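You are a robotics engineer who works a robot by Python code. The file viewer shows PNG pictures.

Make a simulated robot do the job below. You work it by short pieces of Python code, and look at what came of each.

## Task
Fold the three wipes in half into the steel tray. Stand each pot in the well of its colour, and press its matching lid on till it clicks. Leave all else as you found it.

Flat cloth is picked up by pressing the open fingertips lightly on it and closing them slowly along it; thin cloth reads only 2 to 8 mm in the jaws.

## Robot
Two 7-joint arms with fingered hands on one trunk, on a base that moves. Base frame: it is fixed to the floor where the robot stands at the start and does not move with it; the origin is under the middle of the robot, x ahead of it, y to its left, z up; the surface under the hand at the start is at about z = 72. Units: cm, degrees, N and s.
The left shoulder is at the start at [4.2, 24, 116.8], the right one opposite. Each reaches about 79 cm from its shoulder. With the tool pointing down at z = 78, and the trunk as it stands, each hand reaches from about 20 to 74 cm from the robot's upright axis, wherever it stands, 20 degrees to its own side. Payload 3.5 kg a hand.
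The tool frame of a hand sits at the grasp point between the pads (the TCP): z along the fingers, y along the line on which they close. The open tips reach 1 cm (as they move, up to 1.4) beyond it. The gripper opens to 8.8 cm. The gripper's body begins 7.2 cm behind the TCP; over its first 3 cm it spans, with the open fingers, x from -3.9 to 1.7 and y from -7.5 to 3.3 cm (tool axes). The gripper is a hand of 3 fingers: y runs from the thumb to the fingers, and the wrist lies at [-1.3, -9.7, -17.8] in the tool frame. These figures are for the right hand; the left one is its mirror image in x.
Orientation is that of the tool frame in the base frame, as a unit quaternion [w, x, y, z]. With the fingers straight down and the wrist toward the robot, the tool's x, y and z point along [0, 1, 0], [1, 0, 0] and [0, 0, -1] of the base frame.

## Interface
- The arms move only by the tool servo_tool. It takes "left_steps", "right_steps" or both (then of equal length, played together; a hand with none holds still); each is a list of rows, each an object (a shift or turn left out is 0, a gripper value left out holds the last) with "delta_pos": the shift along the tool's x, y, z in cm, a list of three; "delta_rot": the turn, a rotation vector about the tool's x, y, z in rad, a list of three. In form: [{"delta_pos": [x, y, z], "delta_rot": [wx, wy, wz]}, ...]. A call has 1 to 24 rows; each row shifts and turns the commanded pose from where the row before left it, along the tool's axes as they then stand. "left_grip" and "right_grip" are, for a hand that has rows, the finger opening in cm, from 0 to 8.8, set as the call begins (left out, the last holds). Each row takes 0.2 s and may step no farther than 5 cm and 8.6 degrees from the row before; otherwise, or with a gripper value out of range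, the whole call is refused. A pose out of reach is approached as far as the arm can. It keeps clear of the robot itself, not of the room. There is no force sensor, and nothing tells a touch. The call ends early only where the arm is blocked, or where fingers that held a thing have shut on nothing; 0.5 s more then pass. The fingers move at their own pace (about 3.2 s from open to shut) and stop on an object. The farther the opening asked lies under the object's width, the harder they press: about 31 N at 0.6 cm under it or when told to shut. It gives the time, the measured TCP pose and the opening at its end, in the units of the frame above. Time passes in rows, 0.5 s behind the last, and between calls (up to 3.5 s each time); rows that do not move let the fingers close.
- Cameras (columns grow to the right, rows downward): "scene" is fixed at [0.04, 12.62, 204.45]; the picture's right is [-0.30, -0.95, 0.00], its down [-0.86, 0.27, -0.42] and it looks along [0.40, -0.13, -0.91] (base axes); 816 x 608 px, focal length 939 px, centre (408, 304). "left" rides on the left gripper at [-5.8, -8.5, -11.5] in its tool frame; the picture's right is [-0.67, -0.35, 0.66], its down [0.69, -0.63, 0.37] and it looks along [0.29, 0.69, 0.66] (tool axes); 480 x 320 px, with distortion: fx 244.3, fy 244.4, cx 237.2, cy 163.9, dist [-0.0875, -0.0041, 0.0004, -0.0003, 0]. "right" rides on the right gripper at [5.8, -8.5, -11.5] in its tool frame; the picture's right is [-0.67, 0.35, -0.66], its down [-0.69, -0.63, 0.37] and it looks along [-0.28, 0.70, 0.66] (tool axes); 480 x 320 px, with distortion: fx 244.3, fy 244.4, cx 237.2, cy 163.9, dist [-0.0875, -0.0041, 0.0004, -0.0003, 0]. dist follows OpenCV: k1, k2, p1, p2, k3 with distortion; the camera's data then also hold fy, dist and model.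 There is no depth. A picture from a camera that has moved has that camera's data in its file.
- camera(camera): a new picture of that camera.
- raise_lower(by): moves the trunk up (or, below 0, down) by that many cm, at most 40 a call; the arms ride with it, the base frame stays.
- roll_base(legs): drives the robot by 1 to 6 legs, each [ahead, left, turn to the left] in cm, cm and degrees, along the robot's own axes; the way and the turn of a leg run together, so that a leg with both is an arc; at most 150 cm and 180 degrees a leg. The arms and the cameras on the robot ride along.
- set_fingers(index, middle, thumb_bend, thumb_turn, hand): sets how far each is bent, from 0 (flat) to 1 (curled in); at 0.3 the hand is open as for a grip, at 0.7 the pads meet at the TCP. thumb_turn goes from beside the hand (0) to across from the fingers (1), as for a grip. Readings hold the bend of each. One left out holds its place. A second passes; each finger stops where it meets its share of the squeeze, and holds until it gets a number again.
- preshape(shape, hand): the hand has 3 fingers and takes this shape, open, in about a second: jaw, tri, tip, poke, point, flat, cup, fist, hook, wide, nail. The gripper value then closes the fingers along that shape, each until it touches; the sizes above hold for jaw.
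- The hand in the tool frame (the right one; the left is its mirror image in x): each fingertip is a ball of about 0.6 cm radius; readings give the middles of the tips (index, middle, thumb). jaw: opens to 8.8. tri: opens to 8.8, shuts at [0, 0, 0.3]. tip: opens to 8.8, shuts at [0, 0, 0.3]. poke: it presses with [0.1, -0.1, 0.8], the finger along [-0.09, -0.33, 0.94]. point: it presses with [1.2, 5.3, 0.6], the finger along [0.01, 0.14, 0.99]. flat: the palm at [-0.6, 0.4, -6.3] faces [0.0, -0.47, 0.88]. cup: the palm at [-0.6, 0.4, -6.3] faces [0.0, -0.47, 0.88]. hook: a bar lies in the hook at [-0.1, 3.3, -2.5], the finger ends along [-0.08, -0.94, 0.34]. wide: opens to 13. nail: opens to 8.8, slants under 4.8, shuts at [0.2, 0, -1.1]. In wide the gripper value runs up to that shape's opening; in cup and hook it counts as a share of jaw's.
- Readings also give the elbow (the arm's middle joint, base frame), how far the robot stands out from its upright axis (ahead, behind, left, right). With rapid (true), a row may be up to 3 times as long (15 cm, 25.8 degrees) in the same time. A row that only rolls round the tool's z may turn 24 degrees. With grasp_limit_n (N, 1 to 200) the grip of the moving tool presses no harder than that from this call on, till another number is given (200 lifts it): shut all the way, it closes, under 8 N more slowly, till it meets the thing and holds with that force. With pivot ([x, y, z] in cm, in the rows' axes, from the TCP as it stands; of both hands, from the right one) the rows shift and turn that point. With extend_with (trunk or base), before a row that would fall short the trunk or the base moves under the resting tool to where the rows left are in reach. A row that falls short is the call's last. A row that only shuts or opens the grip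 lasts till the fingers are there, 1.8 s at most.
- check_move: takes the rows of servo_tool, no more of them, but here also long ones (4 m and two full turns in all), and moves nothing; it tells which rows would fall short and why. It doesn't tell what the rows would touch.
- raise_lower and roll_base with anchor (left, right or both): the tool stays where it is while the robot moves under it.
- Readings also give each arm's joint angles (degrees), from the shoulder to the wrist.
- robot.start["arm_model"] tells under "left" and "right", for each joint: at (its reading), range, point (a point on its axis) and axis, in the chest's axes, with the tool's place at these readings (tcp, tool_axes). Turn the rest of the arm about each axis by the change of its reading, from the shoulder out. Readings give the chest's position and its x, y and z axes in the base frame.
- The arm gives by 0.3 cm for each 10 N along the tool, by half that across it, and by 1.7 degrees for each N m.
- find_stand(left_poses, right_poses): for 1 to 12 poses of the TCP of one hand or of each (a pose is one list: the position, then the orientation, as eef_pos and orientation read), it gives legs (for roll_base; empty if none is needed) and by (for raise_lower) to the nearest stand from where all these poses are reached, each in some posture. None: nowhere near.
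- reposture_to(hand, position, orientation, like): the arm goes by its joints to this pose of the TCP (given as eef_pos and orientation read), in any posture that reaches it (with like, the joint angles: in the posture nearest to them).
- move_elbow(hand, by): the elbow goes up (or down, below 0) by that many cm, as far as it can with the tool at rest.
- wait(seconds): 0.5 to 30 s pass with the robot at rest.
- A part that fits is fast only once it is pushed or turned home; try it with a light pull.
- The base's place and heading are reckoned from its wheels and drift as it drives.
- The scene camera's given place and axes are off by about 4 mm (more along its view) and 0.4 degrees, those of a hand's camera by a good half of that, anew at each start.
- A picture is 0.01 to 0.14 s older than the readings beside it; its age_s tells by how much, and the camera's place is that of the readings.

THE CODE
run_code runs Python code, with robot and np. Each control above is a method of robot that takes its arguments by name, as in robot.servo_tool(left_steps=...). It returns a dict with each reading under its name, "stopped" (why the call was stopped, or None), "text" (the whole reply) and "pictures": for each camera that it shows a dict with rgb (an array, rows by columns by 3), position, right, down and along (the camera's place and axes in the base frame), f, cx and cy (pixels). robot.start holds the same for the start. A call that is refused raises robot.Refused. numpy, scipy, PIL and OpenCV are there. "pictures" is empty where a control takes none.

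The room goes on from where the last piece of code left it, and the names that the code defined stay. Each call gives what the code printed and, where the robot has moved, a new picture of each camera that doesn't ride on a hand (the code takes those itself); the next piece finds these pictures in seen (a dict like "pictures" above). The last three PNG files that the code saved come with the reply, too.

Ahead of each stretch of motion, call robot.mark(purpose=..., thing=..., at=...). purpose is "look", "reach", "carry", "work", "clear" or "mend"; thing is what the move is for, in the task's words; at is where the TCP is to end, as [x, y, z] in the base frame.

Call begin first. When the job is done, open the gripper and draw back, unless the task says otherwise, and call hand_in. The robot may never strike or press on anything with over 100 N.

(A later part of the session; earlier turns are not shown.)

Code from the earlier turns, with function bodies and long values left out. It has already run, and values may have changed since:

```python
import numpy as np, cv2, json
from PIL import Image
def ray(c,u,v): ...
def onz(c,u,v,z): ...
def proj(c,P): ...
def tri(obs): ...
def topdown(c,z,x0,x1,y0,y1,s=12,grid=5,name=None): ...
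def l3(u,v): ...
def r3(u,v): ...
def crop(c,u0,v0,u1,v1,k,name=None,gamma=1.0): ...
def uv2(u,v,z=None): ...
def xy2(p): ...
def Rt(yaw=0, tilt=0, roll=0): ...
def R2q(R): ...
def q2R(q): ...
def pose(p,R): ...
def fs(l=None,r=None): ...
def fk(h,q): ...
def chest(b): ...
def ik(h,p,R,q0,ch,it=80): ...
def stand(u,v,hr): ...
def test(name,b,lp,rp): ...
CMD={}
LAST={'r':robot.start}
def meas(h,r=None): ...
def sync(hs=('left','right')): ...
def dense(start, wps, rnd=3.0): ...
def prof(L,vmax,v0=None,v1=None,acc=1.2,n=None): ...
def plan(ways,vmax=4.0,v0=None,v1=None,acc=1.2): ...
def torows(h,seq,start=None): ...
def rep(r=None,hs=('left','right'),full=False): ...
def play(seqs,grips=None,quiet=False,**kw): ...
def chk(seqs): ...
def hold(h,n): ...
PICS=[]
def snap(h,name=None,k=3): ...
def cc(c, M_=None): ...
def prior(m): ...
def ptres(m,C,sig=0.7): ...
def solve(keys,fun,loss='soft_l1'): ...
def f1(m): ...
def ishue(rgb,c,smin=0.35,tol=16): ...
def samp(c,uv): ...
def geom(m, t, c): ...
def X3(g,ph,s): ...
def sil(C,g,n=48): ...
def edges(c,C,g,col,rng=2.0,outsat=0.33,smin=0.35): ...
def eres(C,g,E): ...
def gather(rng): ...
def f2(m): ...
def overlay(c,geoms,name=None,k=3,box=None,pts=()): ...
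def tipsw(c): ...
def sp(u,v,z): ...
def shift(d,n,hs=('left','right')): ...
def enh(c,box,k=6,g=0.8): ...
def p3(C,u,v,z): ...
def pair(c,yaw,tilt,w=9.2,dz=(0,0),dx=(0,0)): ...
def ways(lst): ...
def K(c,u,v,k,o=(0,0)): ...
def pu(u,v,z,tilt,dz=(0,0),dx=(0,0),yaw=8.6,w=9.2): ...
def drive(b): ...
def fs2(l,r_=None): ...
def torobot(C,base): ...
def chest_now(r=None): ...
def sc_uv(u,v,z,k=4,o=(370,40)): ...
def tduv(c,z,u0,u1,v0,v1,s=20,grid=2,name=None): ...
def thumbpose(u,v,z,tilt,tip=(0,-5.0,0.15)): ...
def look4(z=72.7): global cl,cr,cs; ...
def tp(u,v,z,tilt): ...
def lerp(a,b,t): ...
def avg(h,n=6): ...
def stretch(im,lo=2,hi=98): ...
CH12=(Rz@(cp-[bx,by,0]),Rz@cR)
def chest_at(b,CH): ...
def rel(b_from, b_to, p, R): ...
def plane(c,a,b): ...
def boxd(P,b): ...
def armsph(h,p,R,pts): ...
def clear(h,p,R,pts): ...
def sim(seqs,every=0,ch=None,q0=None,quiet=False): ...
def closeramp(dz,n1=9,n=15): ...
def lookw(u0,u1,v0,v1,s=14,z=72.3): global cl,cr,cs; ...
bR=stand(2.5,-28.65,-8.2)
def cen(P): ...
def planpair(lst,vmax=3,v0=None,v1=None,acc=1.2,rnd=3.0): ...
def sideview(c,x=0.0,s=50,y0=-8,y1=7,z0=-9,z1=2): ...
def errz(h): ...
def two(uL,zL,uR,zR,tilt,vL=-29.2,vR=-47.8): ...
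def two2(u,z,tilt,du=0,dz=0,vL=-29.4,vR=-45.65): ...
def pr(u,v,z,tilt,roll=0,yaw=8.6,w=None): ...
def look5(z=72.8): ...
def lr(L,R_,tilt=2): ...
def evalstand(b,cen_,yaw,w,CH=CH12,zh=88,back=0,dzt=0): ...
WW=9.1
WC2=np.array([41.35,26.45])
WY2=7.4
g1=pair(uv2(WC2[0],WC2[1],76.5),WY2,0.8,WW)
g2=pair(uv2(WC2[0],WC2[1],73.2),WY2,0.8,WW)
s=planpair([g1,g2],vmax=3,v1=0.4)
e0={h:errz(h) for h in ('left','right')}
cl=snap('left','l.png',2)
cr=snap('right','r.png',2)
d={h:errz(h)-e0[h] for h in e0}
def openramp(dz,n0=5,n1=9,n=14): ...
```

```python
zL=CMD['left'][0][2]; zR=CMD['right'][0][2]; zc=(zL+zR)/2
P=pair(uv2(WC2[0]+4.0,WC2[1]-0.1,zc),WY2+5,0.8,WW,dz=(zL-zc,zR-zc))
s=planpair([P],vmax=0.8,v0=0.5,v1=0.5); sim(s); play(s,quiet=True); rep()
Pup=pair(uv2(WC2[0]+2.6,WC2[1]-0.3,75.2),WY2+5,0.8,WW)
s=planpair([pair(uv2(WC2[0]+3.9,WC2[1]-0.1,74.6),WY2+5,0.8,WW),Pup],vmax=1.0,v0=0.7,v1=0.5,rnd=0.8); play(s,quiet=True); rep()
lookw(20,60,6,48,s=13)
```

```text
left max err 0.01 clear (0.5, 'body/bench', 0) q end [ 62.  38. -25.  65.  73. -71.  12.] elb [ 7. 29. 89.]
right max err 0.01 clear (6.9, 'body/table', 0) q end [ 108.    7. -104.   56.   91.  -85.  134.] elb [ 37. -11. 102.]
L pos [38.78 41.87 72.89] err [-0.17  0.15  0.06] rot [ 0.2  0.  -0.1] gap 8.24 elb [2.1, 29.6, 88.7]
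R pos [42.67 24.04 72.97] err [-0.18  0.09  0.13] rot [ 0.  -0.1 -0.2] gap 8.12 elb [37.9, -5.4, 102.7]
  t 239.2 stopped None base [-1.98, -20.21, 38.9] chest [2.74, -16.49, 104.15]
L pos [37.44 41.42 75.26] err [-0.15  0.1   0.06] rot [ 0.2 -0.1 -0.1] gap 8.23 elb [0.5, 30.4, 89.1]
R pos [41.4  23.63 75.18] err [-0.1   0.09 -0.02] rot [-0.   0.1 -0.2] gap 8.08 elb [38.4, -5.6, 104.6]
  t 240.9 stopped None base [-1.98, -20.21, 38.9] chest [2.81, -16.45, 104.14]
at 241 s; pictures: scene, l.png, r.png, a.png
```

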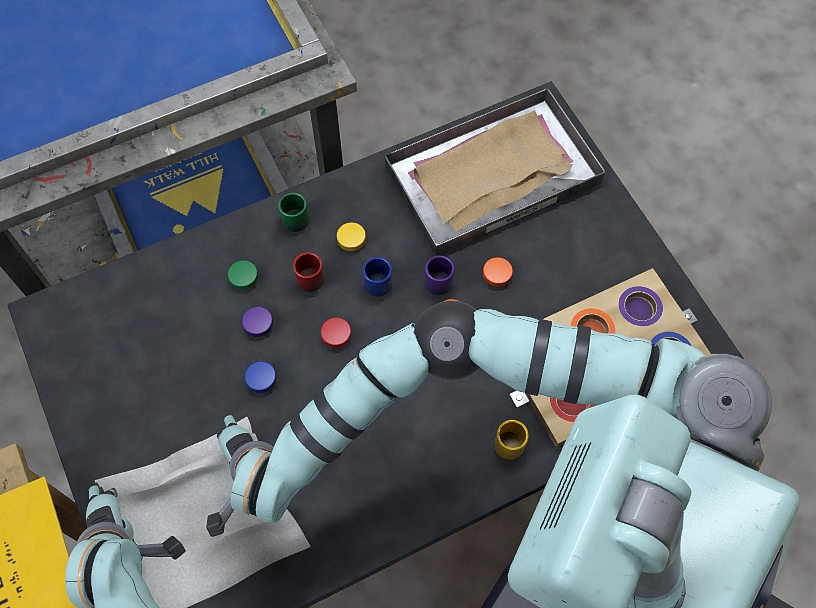

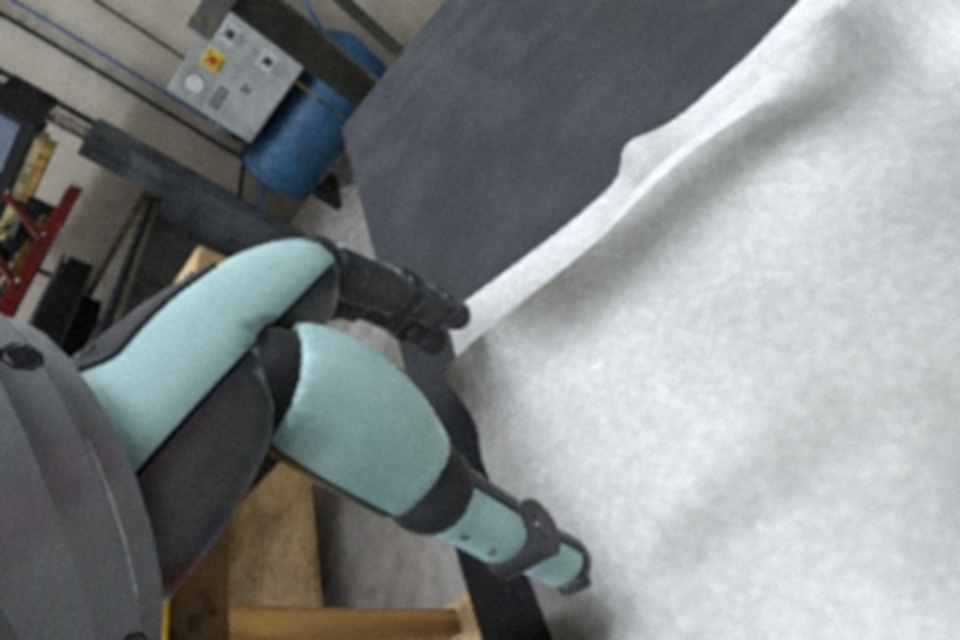

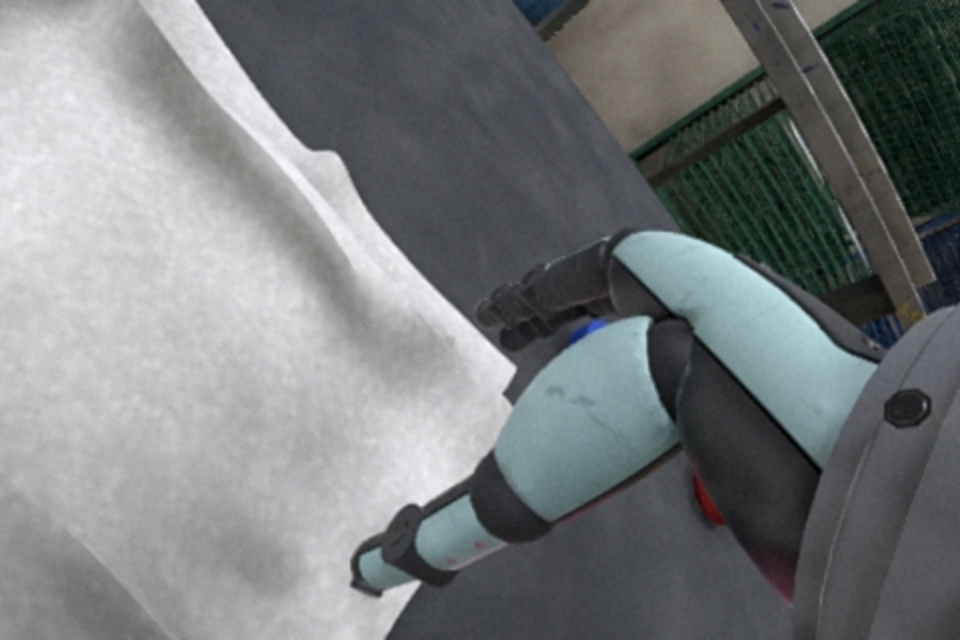

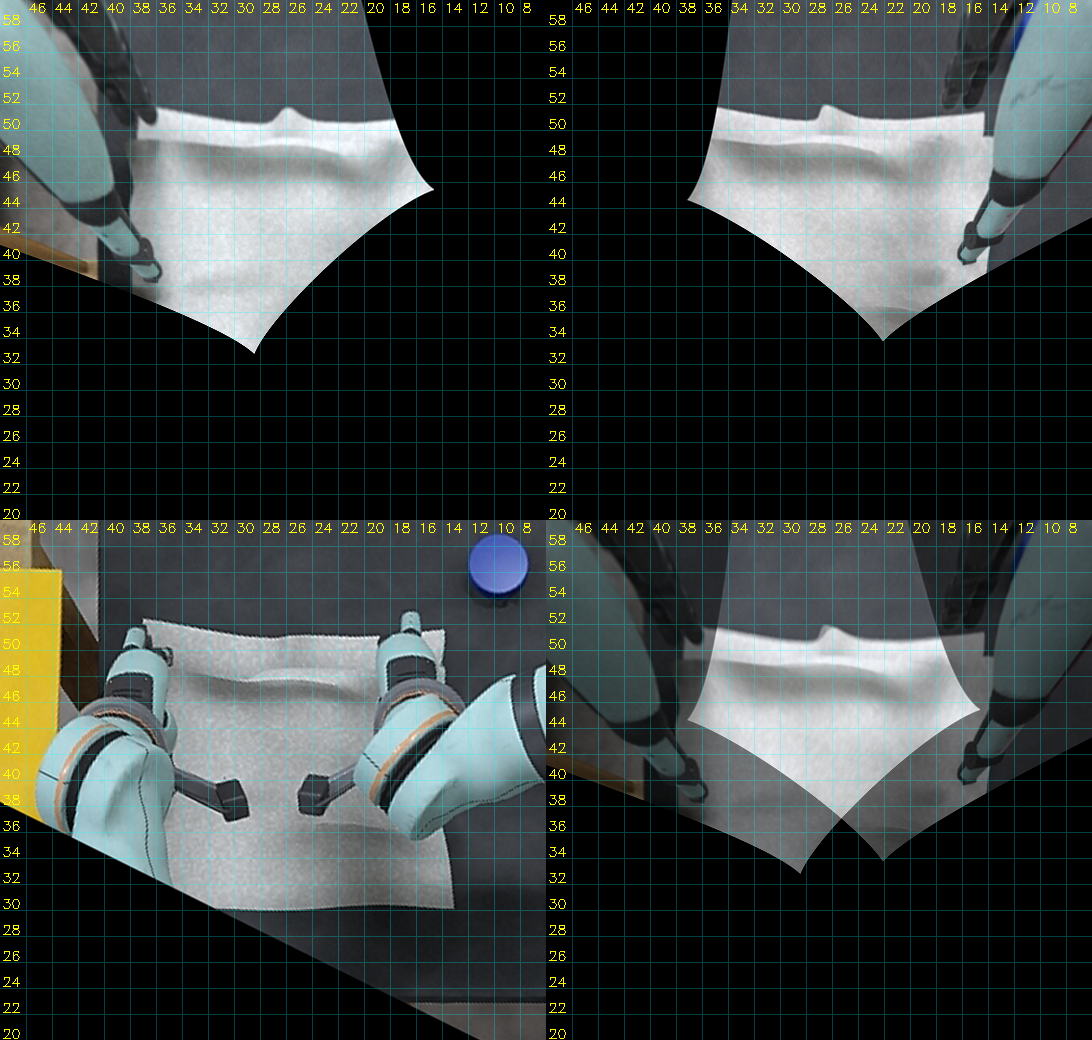

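```python
old={h:[c for c in PICS if c['cam']==h and 'tool' in c and abs(c['tool'][0][2]-73.22)<0.05 and c['tool'][0][0]<45][0] for h in ('left','right')}
old2={h:[c for c in PICS if c['cam']==h and 'tool' in c and abs(c['tool'][0][2]-89.46)<0.1 and c['tool'][0][0]<45][0] for h in ('left','right')}
now={h:avg(h,8) for h in ('left','right')}
SS=14; BOX=(28,56,10,42)
def hp(c):
    im=tduv(c,72.2,*BOX,s=SS,grid=0).astype(np.float32).mean(2); m=(im>110).astype(np.float32)
    a=cv2.GaussianBlur(im,(0,0),1.0); b=cv2.GaussianBlur(im*m,(0,0),5)/(cv2.GaussianBlur(m,(0,0),5)+1e-3)
    m2=cv2.erode(m,np.ones((9,9))); return np.clip((a-b)*m2,-8,8),m2
def track(A,mA,B,u,v,hw=1.8,sr=(-2.5,5.5,-2.5,2.5)):
    r=int((BOX[1]-u)*SS); c=int((BOX[3]-v)*SS); k=int(hw*SS)
    if mA[r-k:r+k,c-k:c+k].mean()<0.85: return None
    best=(0,)
    for ang in (-8,-4,0,4,8):
        Mx=cv2.getRotationMatrix2D((c,r),ang,1); T=cv2.warpAffine(A,Mx,A.shape[::-1])[r-k:r+k,c-k:c+k]
        r0=max(0,r-k-int(sr[1]*SS)); r1=r+k-int(sr[0]*SS); c0=max(0,c-k-int(sr[3]*SS)); c1=c+k-int(sr[2]*SS)
        res=cv2.matchTemplate(B[r0:r1,c0:c1],T,cv2.TM_CCOEFF_NORMED); _,mx,_,loc=cv2.minMaxLoc(res)
        if mx>best[0]: best=(round(mx,2),round((r-(r0+loc[1]+k))/SS,2),round((c-(c0+loc[0]+k))/SS,2),ang)
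    return best
ims=[]
for h,vs in (('left',(33.5,31,28,25)),('right',(25,22,19.5))):
    A,mA=hp(old[h]); B,mB=hp(now[h]); ims.append(np.hstack([A,B]))
    for v in vs: print(h,v,[(u,track(A,mA,B,u,v)) for u in (36.5,39.3,42)])
Image.fromarray((np.vstack(ims)*15+128).clip(0,255).astype(np.uint8)).save('a.png')
```

```text
left 33.5 [(36.5, (0.41, 2.64, -0.86, 0)), (39.3, (0.74, 2.57, -0.79, 0)), (42, (0.6, 2.43, -0.57, 4))]
left 31 [(36.5, (0.52, 2.57, -0.79, 0)), (39.3, (0.66, 2.5, -0.71, 0)), (42, (0.61, 2.21, -0.43, 0))]
left 28 [(36.5, (0.49, 2.43, -0.64, 0)), (39.3, (0.57, 2.14, -0.43, 0)), (42, (0.55, 1.93, -0.29, -4))]
left 25 [(36.5, None), (39.3, (0.4, 1.86, -0.29, 0)), (42, (0.43, 1.64, -0.07, 0))]
right 25 [(36.5, (0.49, 2.21, -0.43, -4)), (39.3, (0.4, 1.93, -0.21, 0)), (42, (0.4, 1.71, 0.0, -4))]
right 22 [(36.5, (0.24, 1.93, -0.36, -8)), (39.3, (0.46, 1.5, 0.14, -4)), (42, (0.6, 1.36, 0.21, -4))]
right 19.5 [(36.5, (0.44, 3.0, -1.29, -8)), (39.3, (0.54, 1.29, 0.21, 0)), (42, (0.66, 1.21, 0.29, 0))]
at 241 s; pictures: a.png
```

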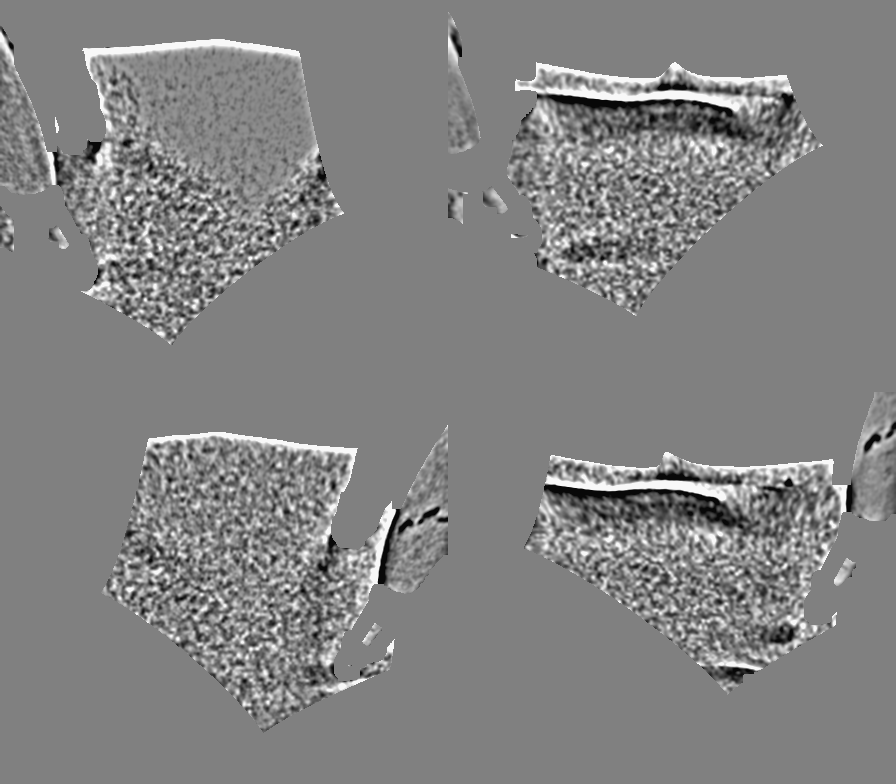

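```python
WC3=np.array([41.3,26.1]); WY3=2.5; WW=8.8
g1=pair(uv2(WC3[0],WC3[1],74.6),WY3,0.8,WW); g2=pair(uv2(WC3[0],WC3[1],72.85),WY3,0.8,WW)
s=planpair([g1,g2],vmax=0.9,v0=0.7,v1=0.3,rnd=0.6); sim(s)
play(s,grips={'left':7.0,'right':6.7},quiet=True); rep(full=True)
cl=snap('left','l.png',2); cr=snap('right','r.png',2)
for c in (cl,cr): print([xy2(t).round(2) for t in tipsw(c)])
```

```text
left max err 0.01 clear (0.7, 'wrist/bench', 9) q end [ 58.  41. -23.  70.  81. -74.   2.] elb [ 5. 30. 88.]
right max err 0.01 clear (6.9, 'body/table', 9) q end [ 110.    1. -105.   56.  101.  -97.  151.] elb [ 34.  -9. 103.]
L pos [36.38 40.9  72.99] err [-0.17  0.13  0.14] rot [-0.3 -0.1  0.1] gap 7.06 elb [-0.1, 30.1, 88.3] q [58.0, 41.4, -23.0, 70.3, 82.0, -74.0, 2.5] tips [[-0.47, 4.16, 0.42], [0.86, 4.12, 0.38], [-0.03, -4.12, 0.26]] bend [0.38, 0.38, 0.38, 0.99]
R pos [37.22 23.29 73.01] err [-0.1   0.1   0.16] rot [-0.2  0.1 -0.1] gap 6.68 elb [34.6, -3.6, 103.1] q [110.9, 0.7, -105.3, 56.2, 102.0, -96.3, 151.0] tips [[0.57, 3.89, 0.28], [-0.88, 3.87, 0.35], [-0.07, -4.04, 0.31]] bend [0.4, 0.4, 0.4, 0.99]
  t 243.6 stopped None base [-1.98, -20.21, 38.9] chest [2.73, -16.53, 104.12]
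[array([46.18, 34.09, 72.64]), array([46.28, 35.42, 72.67]), array([37.99, 35.4 , 72.67])]
[array([44.22, 17.61, 72.77]), array([44.04, 16.17, 72.71]), array([36.26, 17.83, 72.65])]
at 244 s; pictures: scene, l.png, r.png
```

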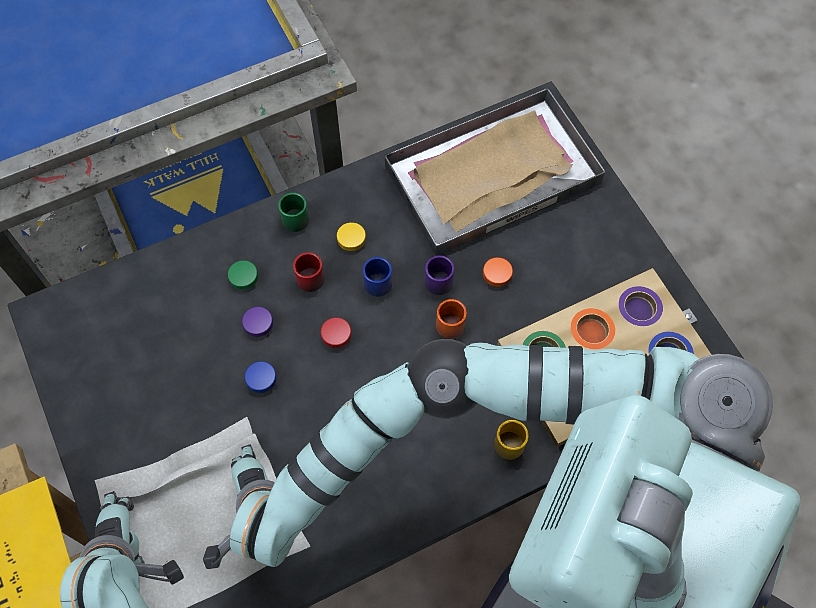

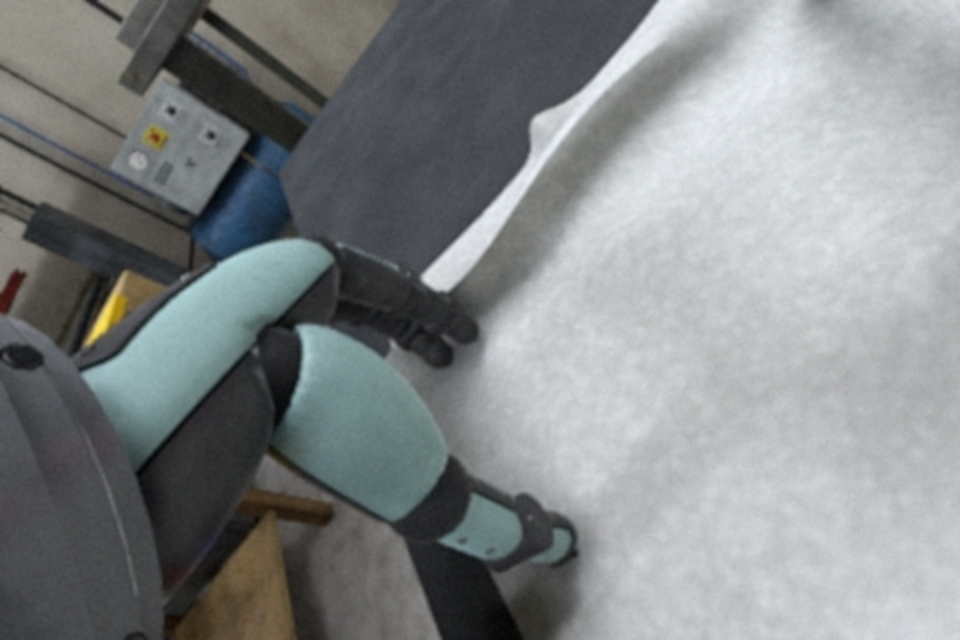

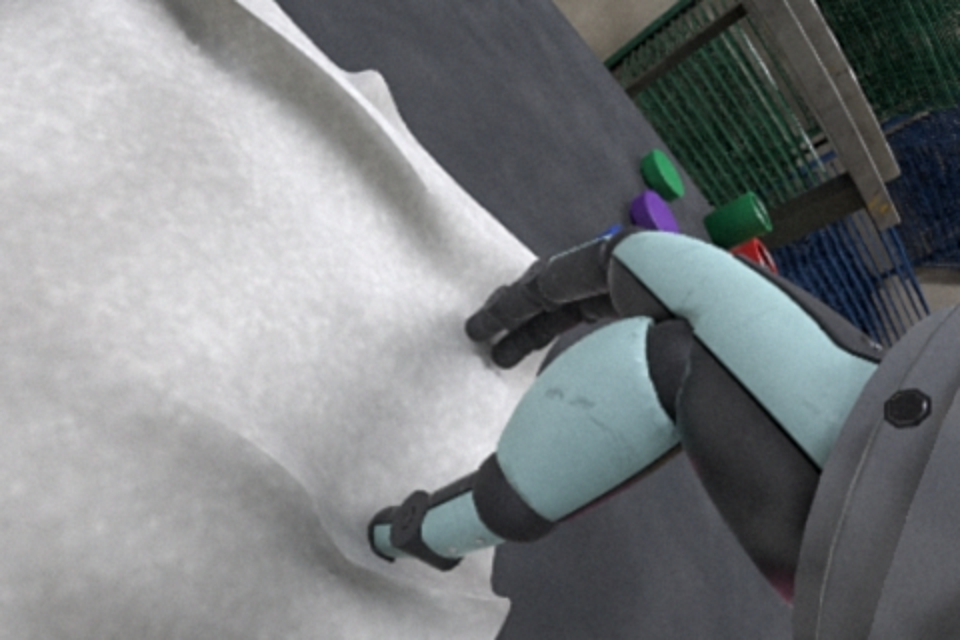

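```python
robot.mark(purpose='work',thing='white wipe',at=[float(a) for a in uv2(WC3[0],WC3[1],73)])
play(closeramp({'left':0.08,'right':0.13},n1=7,n=13),grips={'left':0,'right':0},quiet=True); rep(full=True)
lookw(20,60,6,48,s=13)
```

```text
L pos [36.33 40.95 73.08] err [-0.22  0.18  0.14] rot [-0.3 -0.1  0.1] gap 0.13 elb [-0.1, 30.1, 88.3] q [58.1, 41.4, -23.0, 70.2, 82.1, -74.1, 2.4] tips [[-0.52, -0.13, 0.22], [0.97, 0.76, 0.1], [0.2, -0.88, 0.1]] bend [0.72, 0.7, 0.65, 1.0]
R pos [37.09 23.24 73.09] err [-0.23  0.05  0.1 ] rot [-0.1  0.1 -0.1] gap 0.14 elb [34.7, -3.6, 103.2] q [111.0, 0.9, -105.2, 56.7, 102.0, -96.3, 151.3] tips [[0.5, 0.91, 0.28], [-0.79, -1.17, -0.33], [0.53, -0.43, 0.0]] bend [0.7, 0.77, 0.67, 1.0]
  t 249.6 stopped None base [-1.98, -20.21, 38.9] chest [2.65, -16.54, 104.12]
at 250 s; pictures: scene, l.png, r.png, a.png
```

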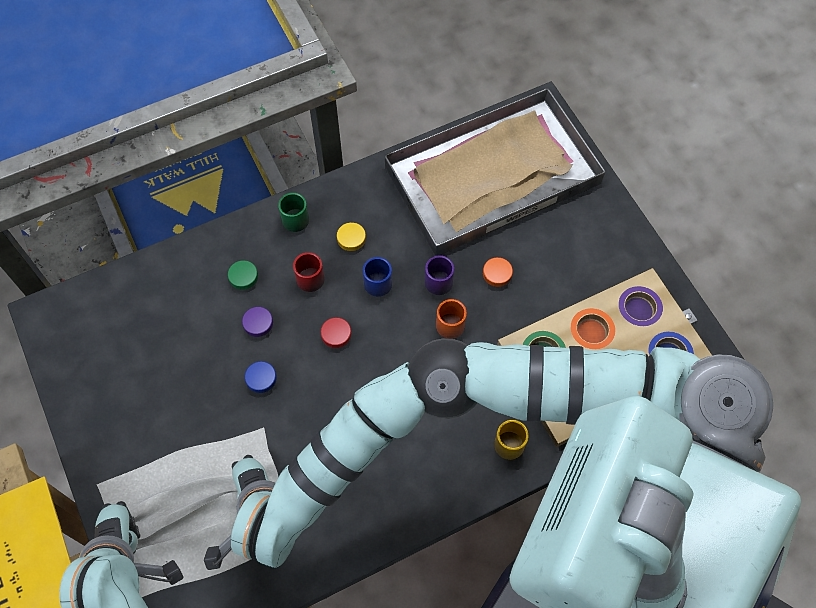

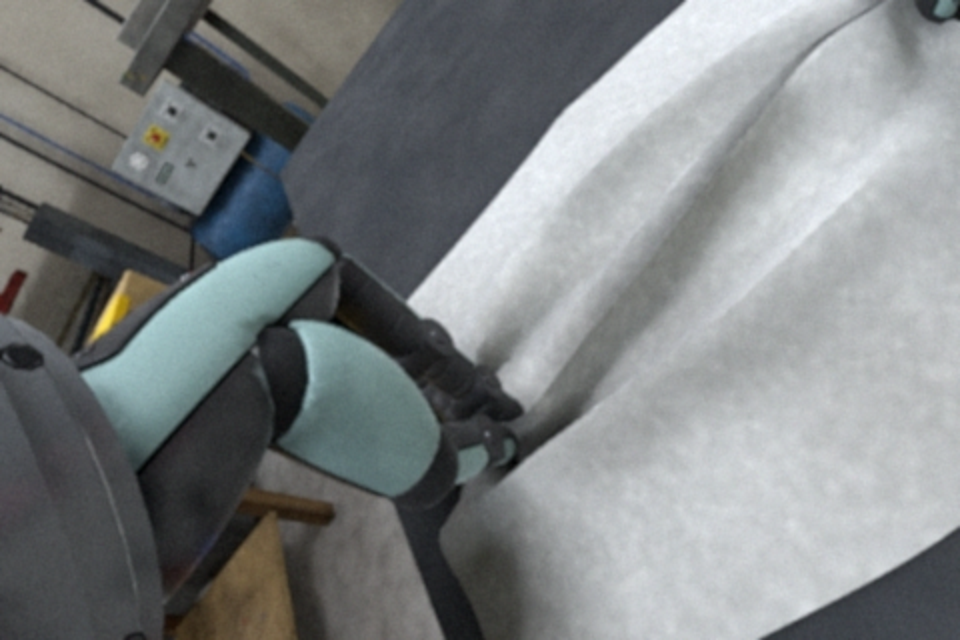

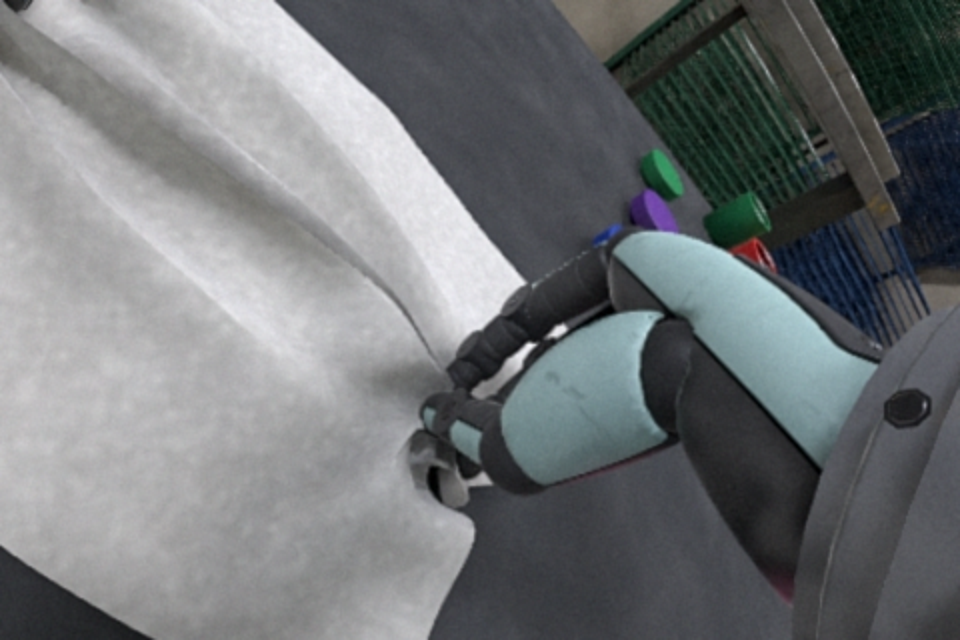

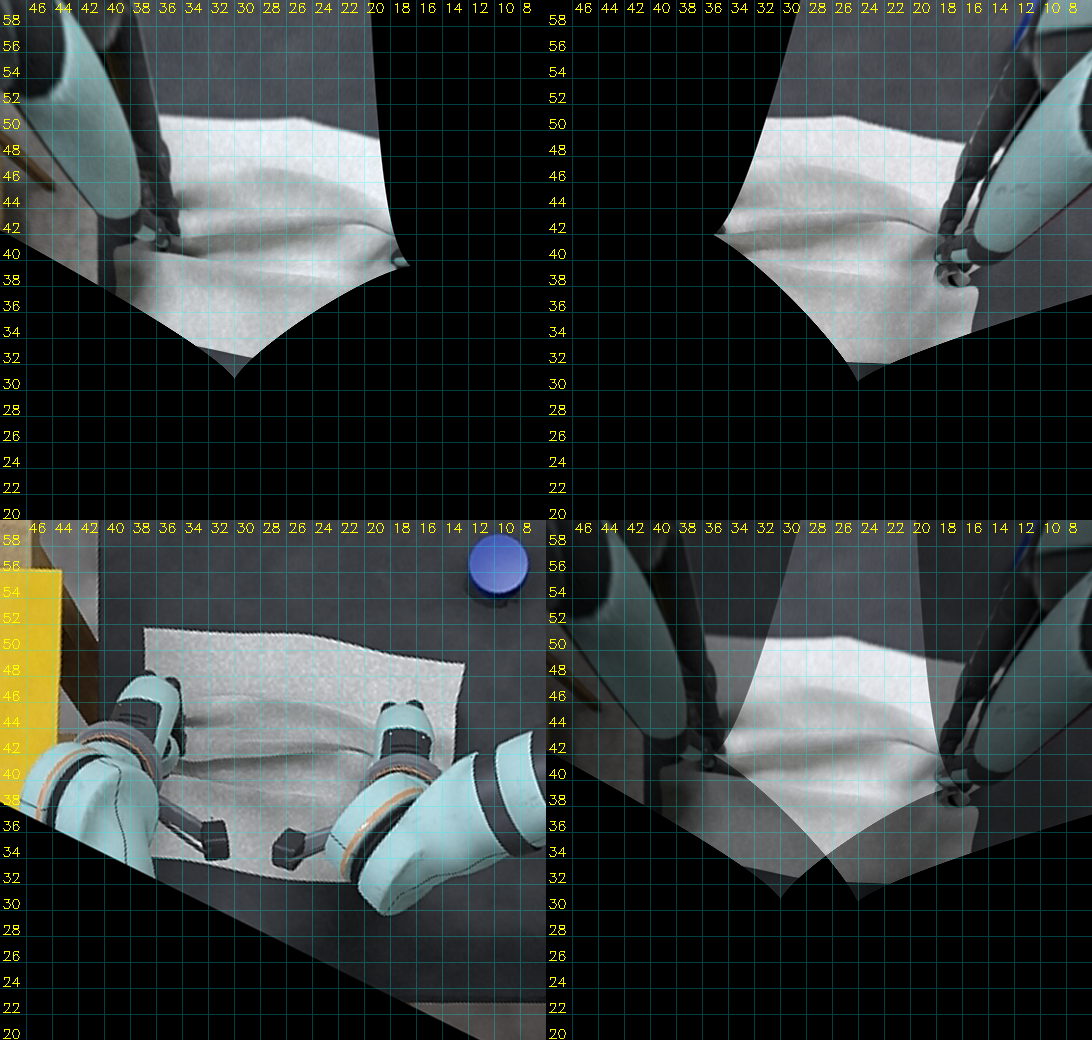

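```python
robot.mark(purpose='carry',thing='white wipe',at=[float(a) for a in uv2(70,-38.5,77)])
up=pair(uv2(WC3[0],WC3[1]-0.3,79.5),WY3+1,2,WW)
s=planpair([up],vmax=1.6,v0=0.5,v1=1.0); play(s,quiet=True); rep(full=True)
lookw(20,60,6,48,s=13)
```

```text
L pos [36.25 40.61 79.43] err [-0.19  0.14 -0.07] rot [-0.2  0.2 -0.3] gap 0.11 elb [-0.7, 31.6, 90.7] q [60.9, 45.9, -22.2, 77.7, 86.4, -81.1, 11.4] tips [[-0.52, -0.13, 0.22], [0.97, 0.76, 0.1], [0.18, -0.85, 0.13]] bend [0.72, 0.7, 0.66, 1.0]
R pos [37.42 22.96 79.52] err [-0.09  0.06  0.02] rot [-0.1 -0.   0.1] gap 0.13 elb [36.1, -4.4, 108.0] q [118.3, 6.6, -102.4, 65.4, 107.0, -101.7, 153.4] tips [[0.5, 0.91, 0.28], [-0.79, -1.17, -0.33], [0.53, -0.36, 0.06]] bend [0.69, 0.77, 0.68, 1.0]
  t 251.3 stopped None base [-1.98, -20.21, 38.9] chest [2.8, -16.43, 104.1]
at 251 s; pictures: scene, l.png, r.png, a.png
```

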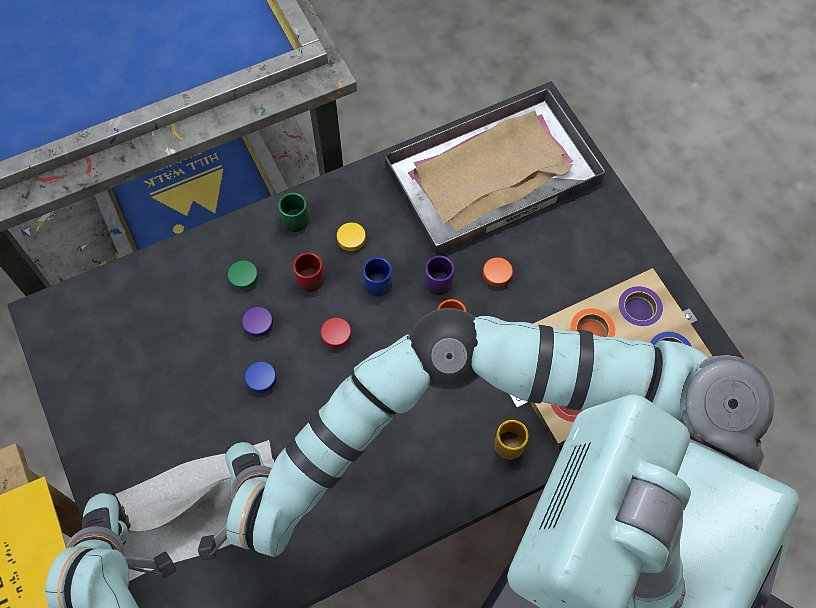

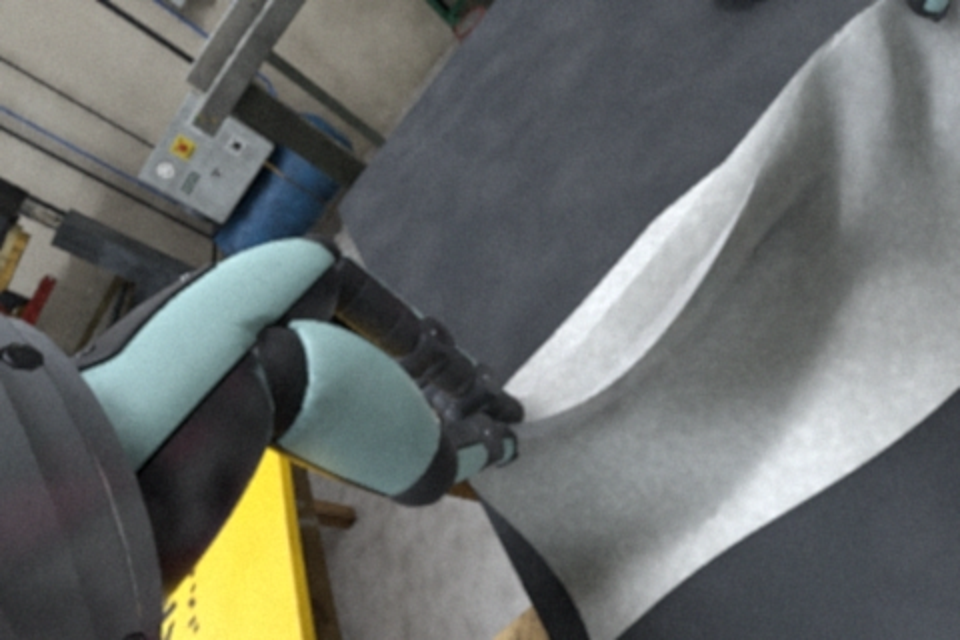

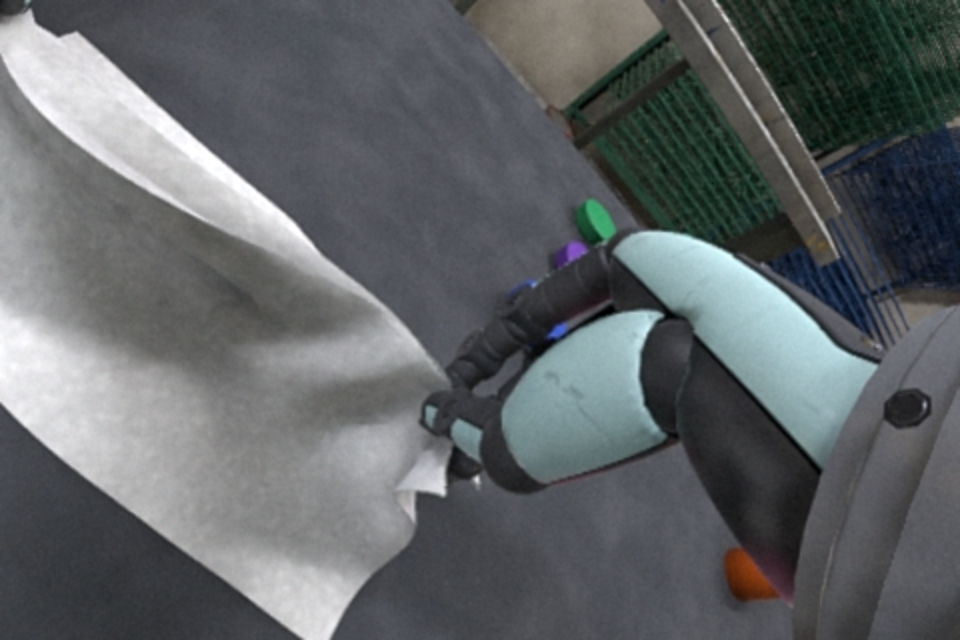

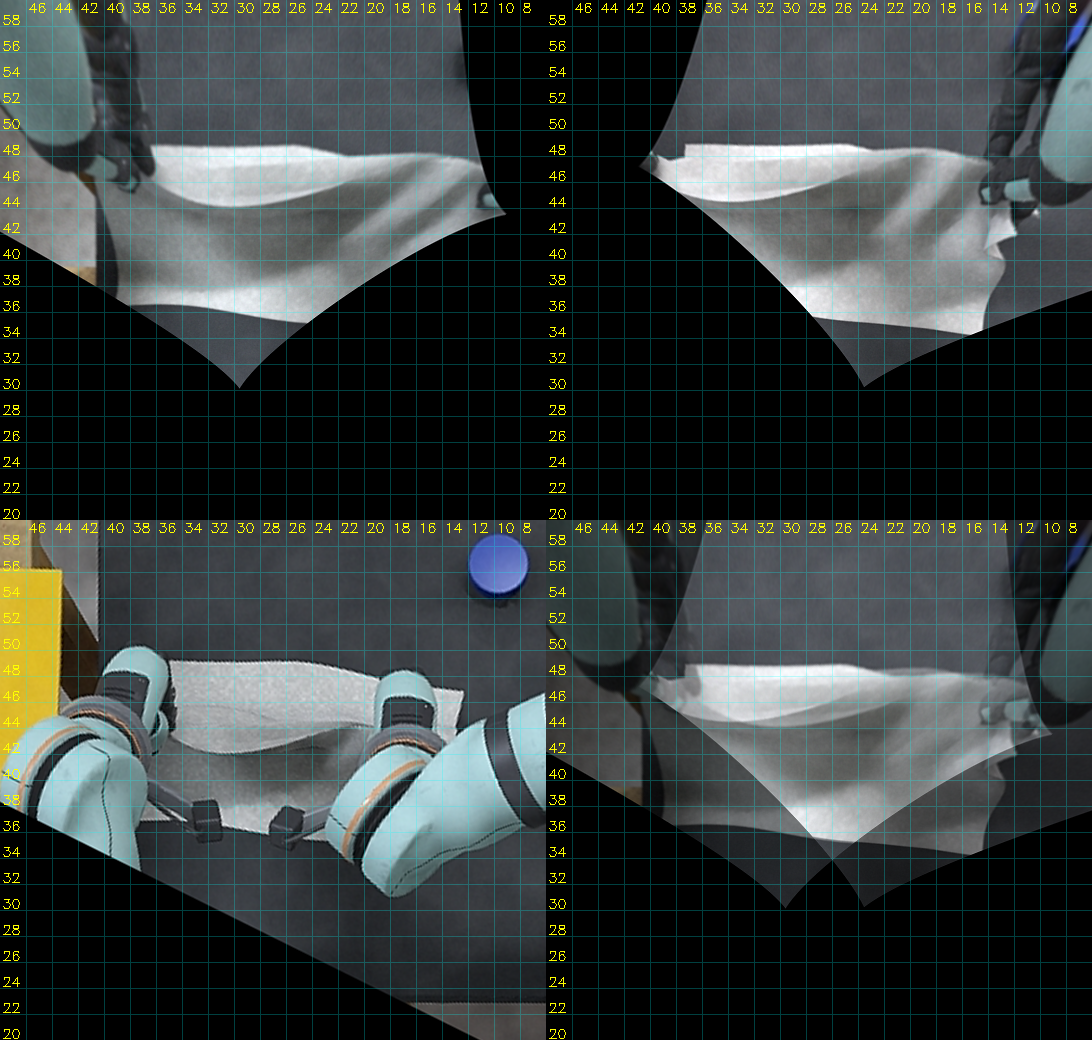

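```python
b1=LAST['r']['robot x, y, heading']; WW=9.2
hovR=pu(76.5,-38.5,93,14,w=WW)
pre=[rel(bR,b1,*a) for a in hovR]; print([xy2(a[0]).round(1) for a in pre])
up=pair(uv2(WC3[0]+1,WC3[1]-1,89),WY3+5,6,WW)
s1=planpair([up,pre],vmax=2.8,v0=1.0,v1=0.6,acc=0.6); print(len(s1['left'])); r1=sim(s1,every=4); o=chk(s1)
q0={h:r1[h][2] for h in r1}
for t in np.linspace(0,1,7):
    b=np.array(b1)*(1-t)+np.array(bR)*t
    r_=sim({h:[rel(b1,b,*pre[i])] for i,h in enumerate(('left','right'))},ch=chest_at(b,CH12),q0=q0,quiet=True)
    print(round(t,2),[(r_[h][1][:2]) for h in r_],[xy2(rel(b1,b,*a)[0]).round(0) for a in pre])
```

```text
[array([53.3, 25.9, 93. ]), array([64.8, 11.5, 93. ])]
16
left max err 0.01 clear (5.1, 'body/bench', 0) q end [  84.   30.  -35.   77.   53. -103.   83.] elb [16. 25. 97.]
  0 e0.0 q[61, 46, -22, 78, 86, -81, 13] elb[4.0, 32.0, 91.0] (5.1, 'body/bench')
  4 e0.0 q[67, 49, -21, 84, 87, -86, 25] elb[5.0, 33.0, 94.0] (7.9, 'upper/bench')
  8 e0.0 q[74, 43, -28, 86, 69, -90, 54] elb[9.0, 31.0, 95.0] (9.8, 'upper/bench')
  12 e0.0 q[82, 34, -34, 81, 56, -100, 77] elb[15.0, 27.0, 96.0] (13.3, 'upper/bench')
  15 e0.0 q[84, 30, -35, 77, 53, -103, 83] elb[16.0, 25.0, 97.0] (15.0, 'upper/bench')
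right max err 0.01 clear (14.4, 'body/table', 0) q end [111.  43. -88.  68.  78. -56.  72.] elb [ 46. -25. 110.]
  0 e0.0 q[119, 7, -102, 66, 107, -102, 153] elb[35.0, -10.0, 108.0] (14.4, 'body/table')
  4 e0.0 q[126, 16, -100, 74, 109, -105, 149] elb[37.0, -12.0, 114.0] (22.3, 'body/table')
  8 e0.0 q[119, 33, -95, 81, 86, -87, 120] elb[43.0, -20.0, 113.0] (24.1, 'body/table')
  12 e0.0 q[113, 42, -90, 74, 77, -64, 86] elb[46.0, -25.0, 111.0] (23.5, 'body/potred')
  15 e0.0 q[111, 43, -88, 68, 78, -56, 72] elb[46.0, -25.0, 110.0] (22.2, 'body/screen')
check: every row is in reach
left fingertips at the last pose, as now bent (base frame): [[49.0, 33.2, 92.8], [48.6, 34.9, 93.1], [48.0, 33.2, 92.7]]
right fingertips at the last pose, as now bent (base frame): [[62.5, 22.2, 93.0], [62.0, 19.7, 93.0], [61.7, 21.3, 92.9]]
0.0 [(14.8, 'upper/bench'), (22.2, 'body/screen')] [array([53., 26., 93.]), array([65., 11., 93.])]
0.17 [(18.1, 'upper/bench'), (18.5, 'body/screen')] [array([59., 18., 93.]), array([69.,  2., 93.])]
0.33 [(18.7, 'upper/table'), (15.7, 'body/screen')] [array([64.,  9., 93.]), array([72., -8., 93.])]
0.5 [(18.7, 'upper/table'), (14.4, 'body/screen')] [array([69., -0., 93.]), array([ 75., -18.,  93.])]
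0.67 [(17.0, 'body/screen'), (18.0, 'body/screen')] [array([ 72., -10.,  93.]), array([ 76., -28.,  93.])]
0.83 [(14.8, 'body/screen'), (22.2, 'body/tray')] [array([ 75., -20.,  93.]), array([ 77., -38.,  93.])]
1.0 [(16.7, 'upper/potorange'), (22.2, 'body/tray')] [array([ 76., -29.,  93.]), array([ 76., -48.,  93.])]
at 251 s; pictures: scene
```

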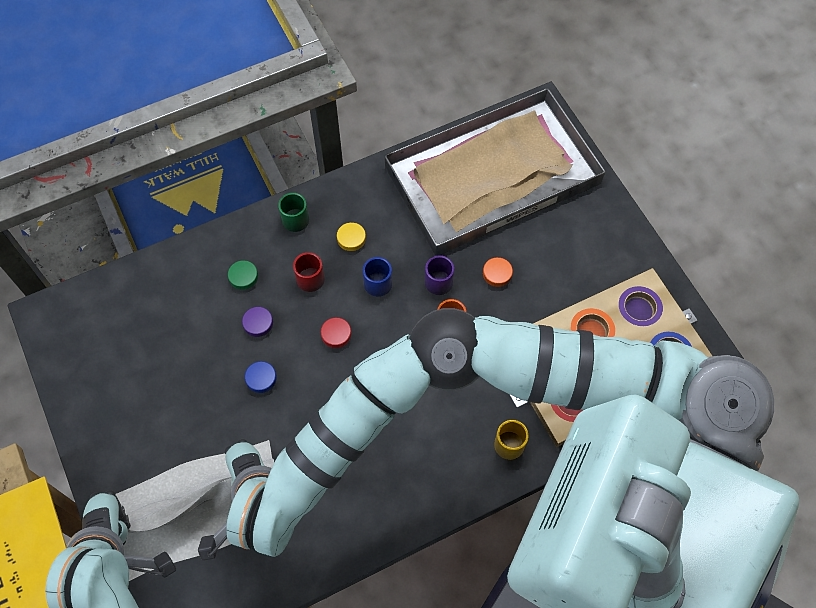

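```python
play(s1)
drive(bR)
rep(full=True)
look5(73.5)
```

```text
L pos [48.74 33.68 92.96] err [-0.13  0.12 -0.04] rot [ 0.2  0.2 -0.3] gap 0.09 elb [12.0, 27.1, 96.4]
R pos [62.25 21.15 93.  ] err [-0.1   0.12  0.  ] rot [-0.2  0.  -0.1] gap 0.07 elb [48.9, -18.4, 110.6]
  t 255.7 stopped None base [-1.98, -20.21, 38.9] chest [2.9, -16.56, 104.23]
leg [5.73, -10.43, -38.5] aim [  6.76 -27.95   0.4 ] took 3.2
L pos [ 79.99 -17.28  92.98] err [0. 0. 0.] rot [0. 0. 0.] gap 0.02 elb [47.2, 0.4, 96.4]
R pos [ 82.8  -35.51  92.99] err [0. 0. 0.] rot [0. 0. 0.] gap 0.05 elb [47.7, -58.2, 110.6]
  t 258.9 stopped None base [6.85, -28.07, 0.3] chest [12.89, -28.12, 104.23]
L pos [ 79.99 -17.28  92.98] err [0. 0. 0.] rot [0. 0. 0.] gap 0.02 elb [47.2, 0.4, 96.4] q [83.2, 29.2, -33.3, 77.8, 52.2, -104.0, 82.2] tips [[-0.44, -0.27, 0.19], [0.95, 0.81, 0.14], [0.2, -0.71, 0.06]] bend [0.72, 0.7, 0.67, 1.0]
R pos [ 82.8  -35.51  92.99] err [0. 0. 0.] rot [0. 0. 0.] gap 0.05 elb [47.7, -58.2, 110.6] q [111.4, 43.0, -87.9, 68.7, 78.0, -56.8, 72.9] tips [[0.33, 1.01, 0.26], [-0.76, -1.23, -0.26], [0.47, -0.16, -0.1]] bend [0.67, 0.77, 0.68, 1.0]
  t 258.9 stopped None base [6.85, -28.07, 0.3] chest [12.89, -28.12, 104.23]
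[array([ 76.29, -29.49,  92.73]), array([ 77.33, -28.1 ,  93.04]), array([ 75.83, -28.84,  92.75])]
[array([ 77.6 , -47.16,  92.98]), array([ 75.3 , -48.25,  92.95]), array([ 76.38, -47.02,  93.05])]
at 259 s; pictures: scene, a.png, r.png, l.png
```

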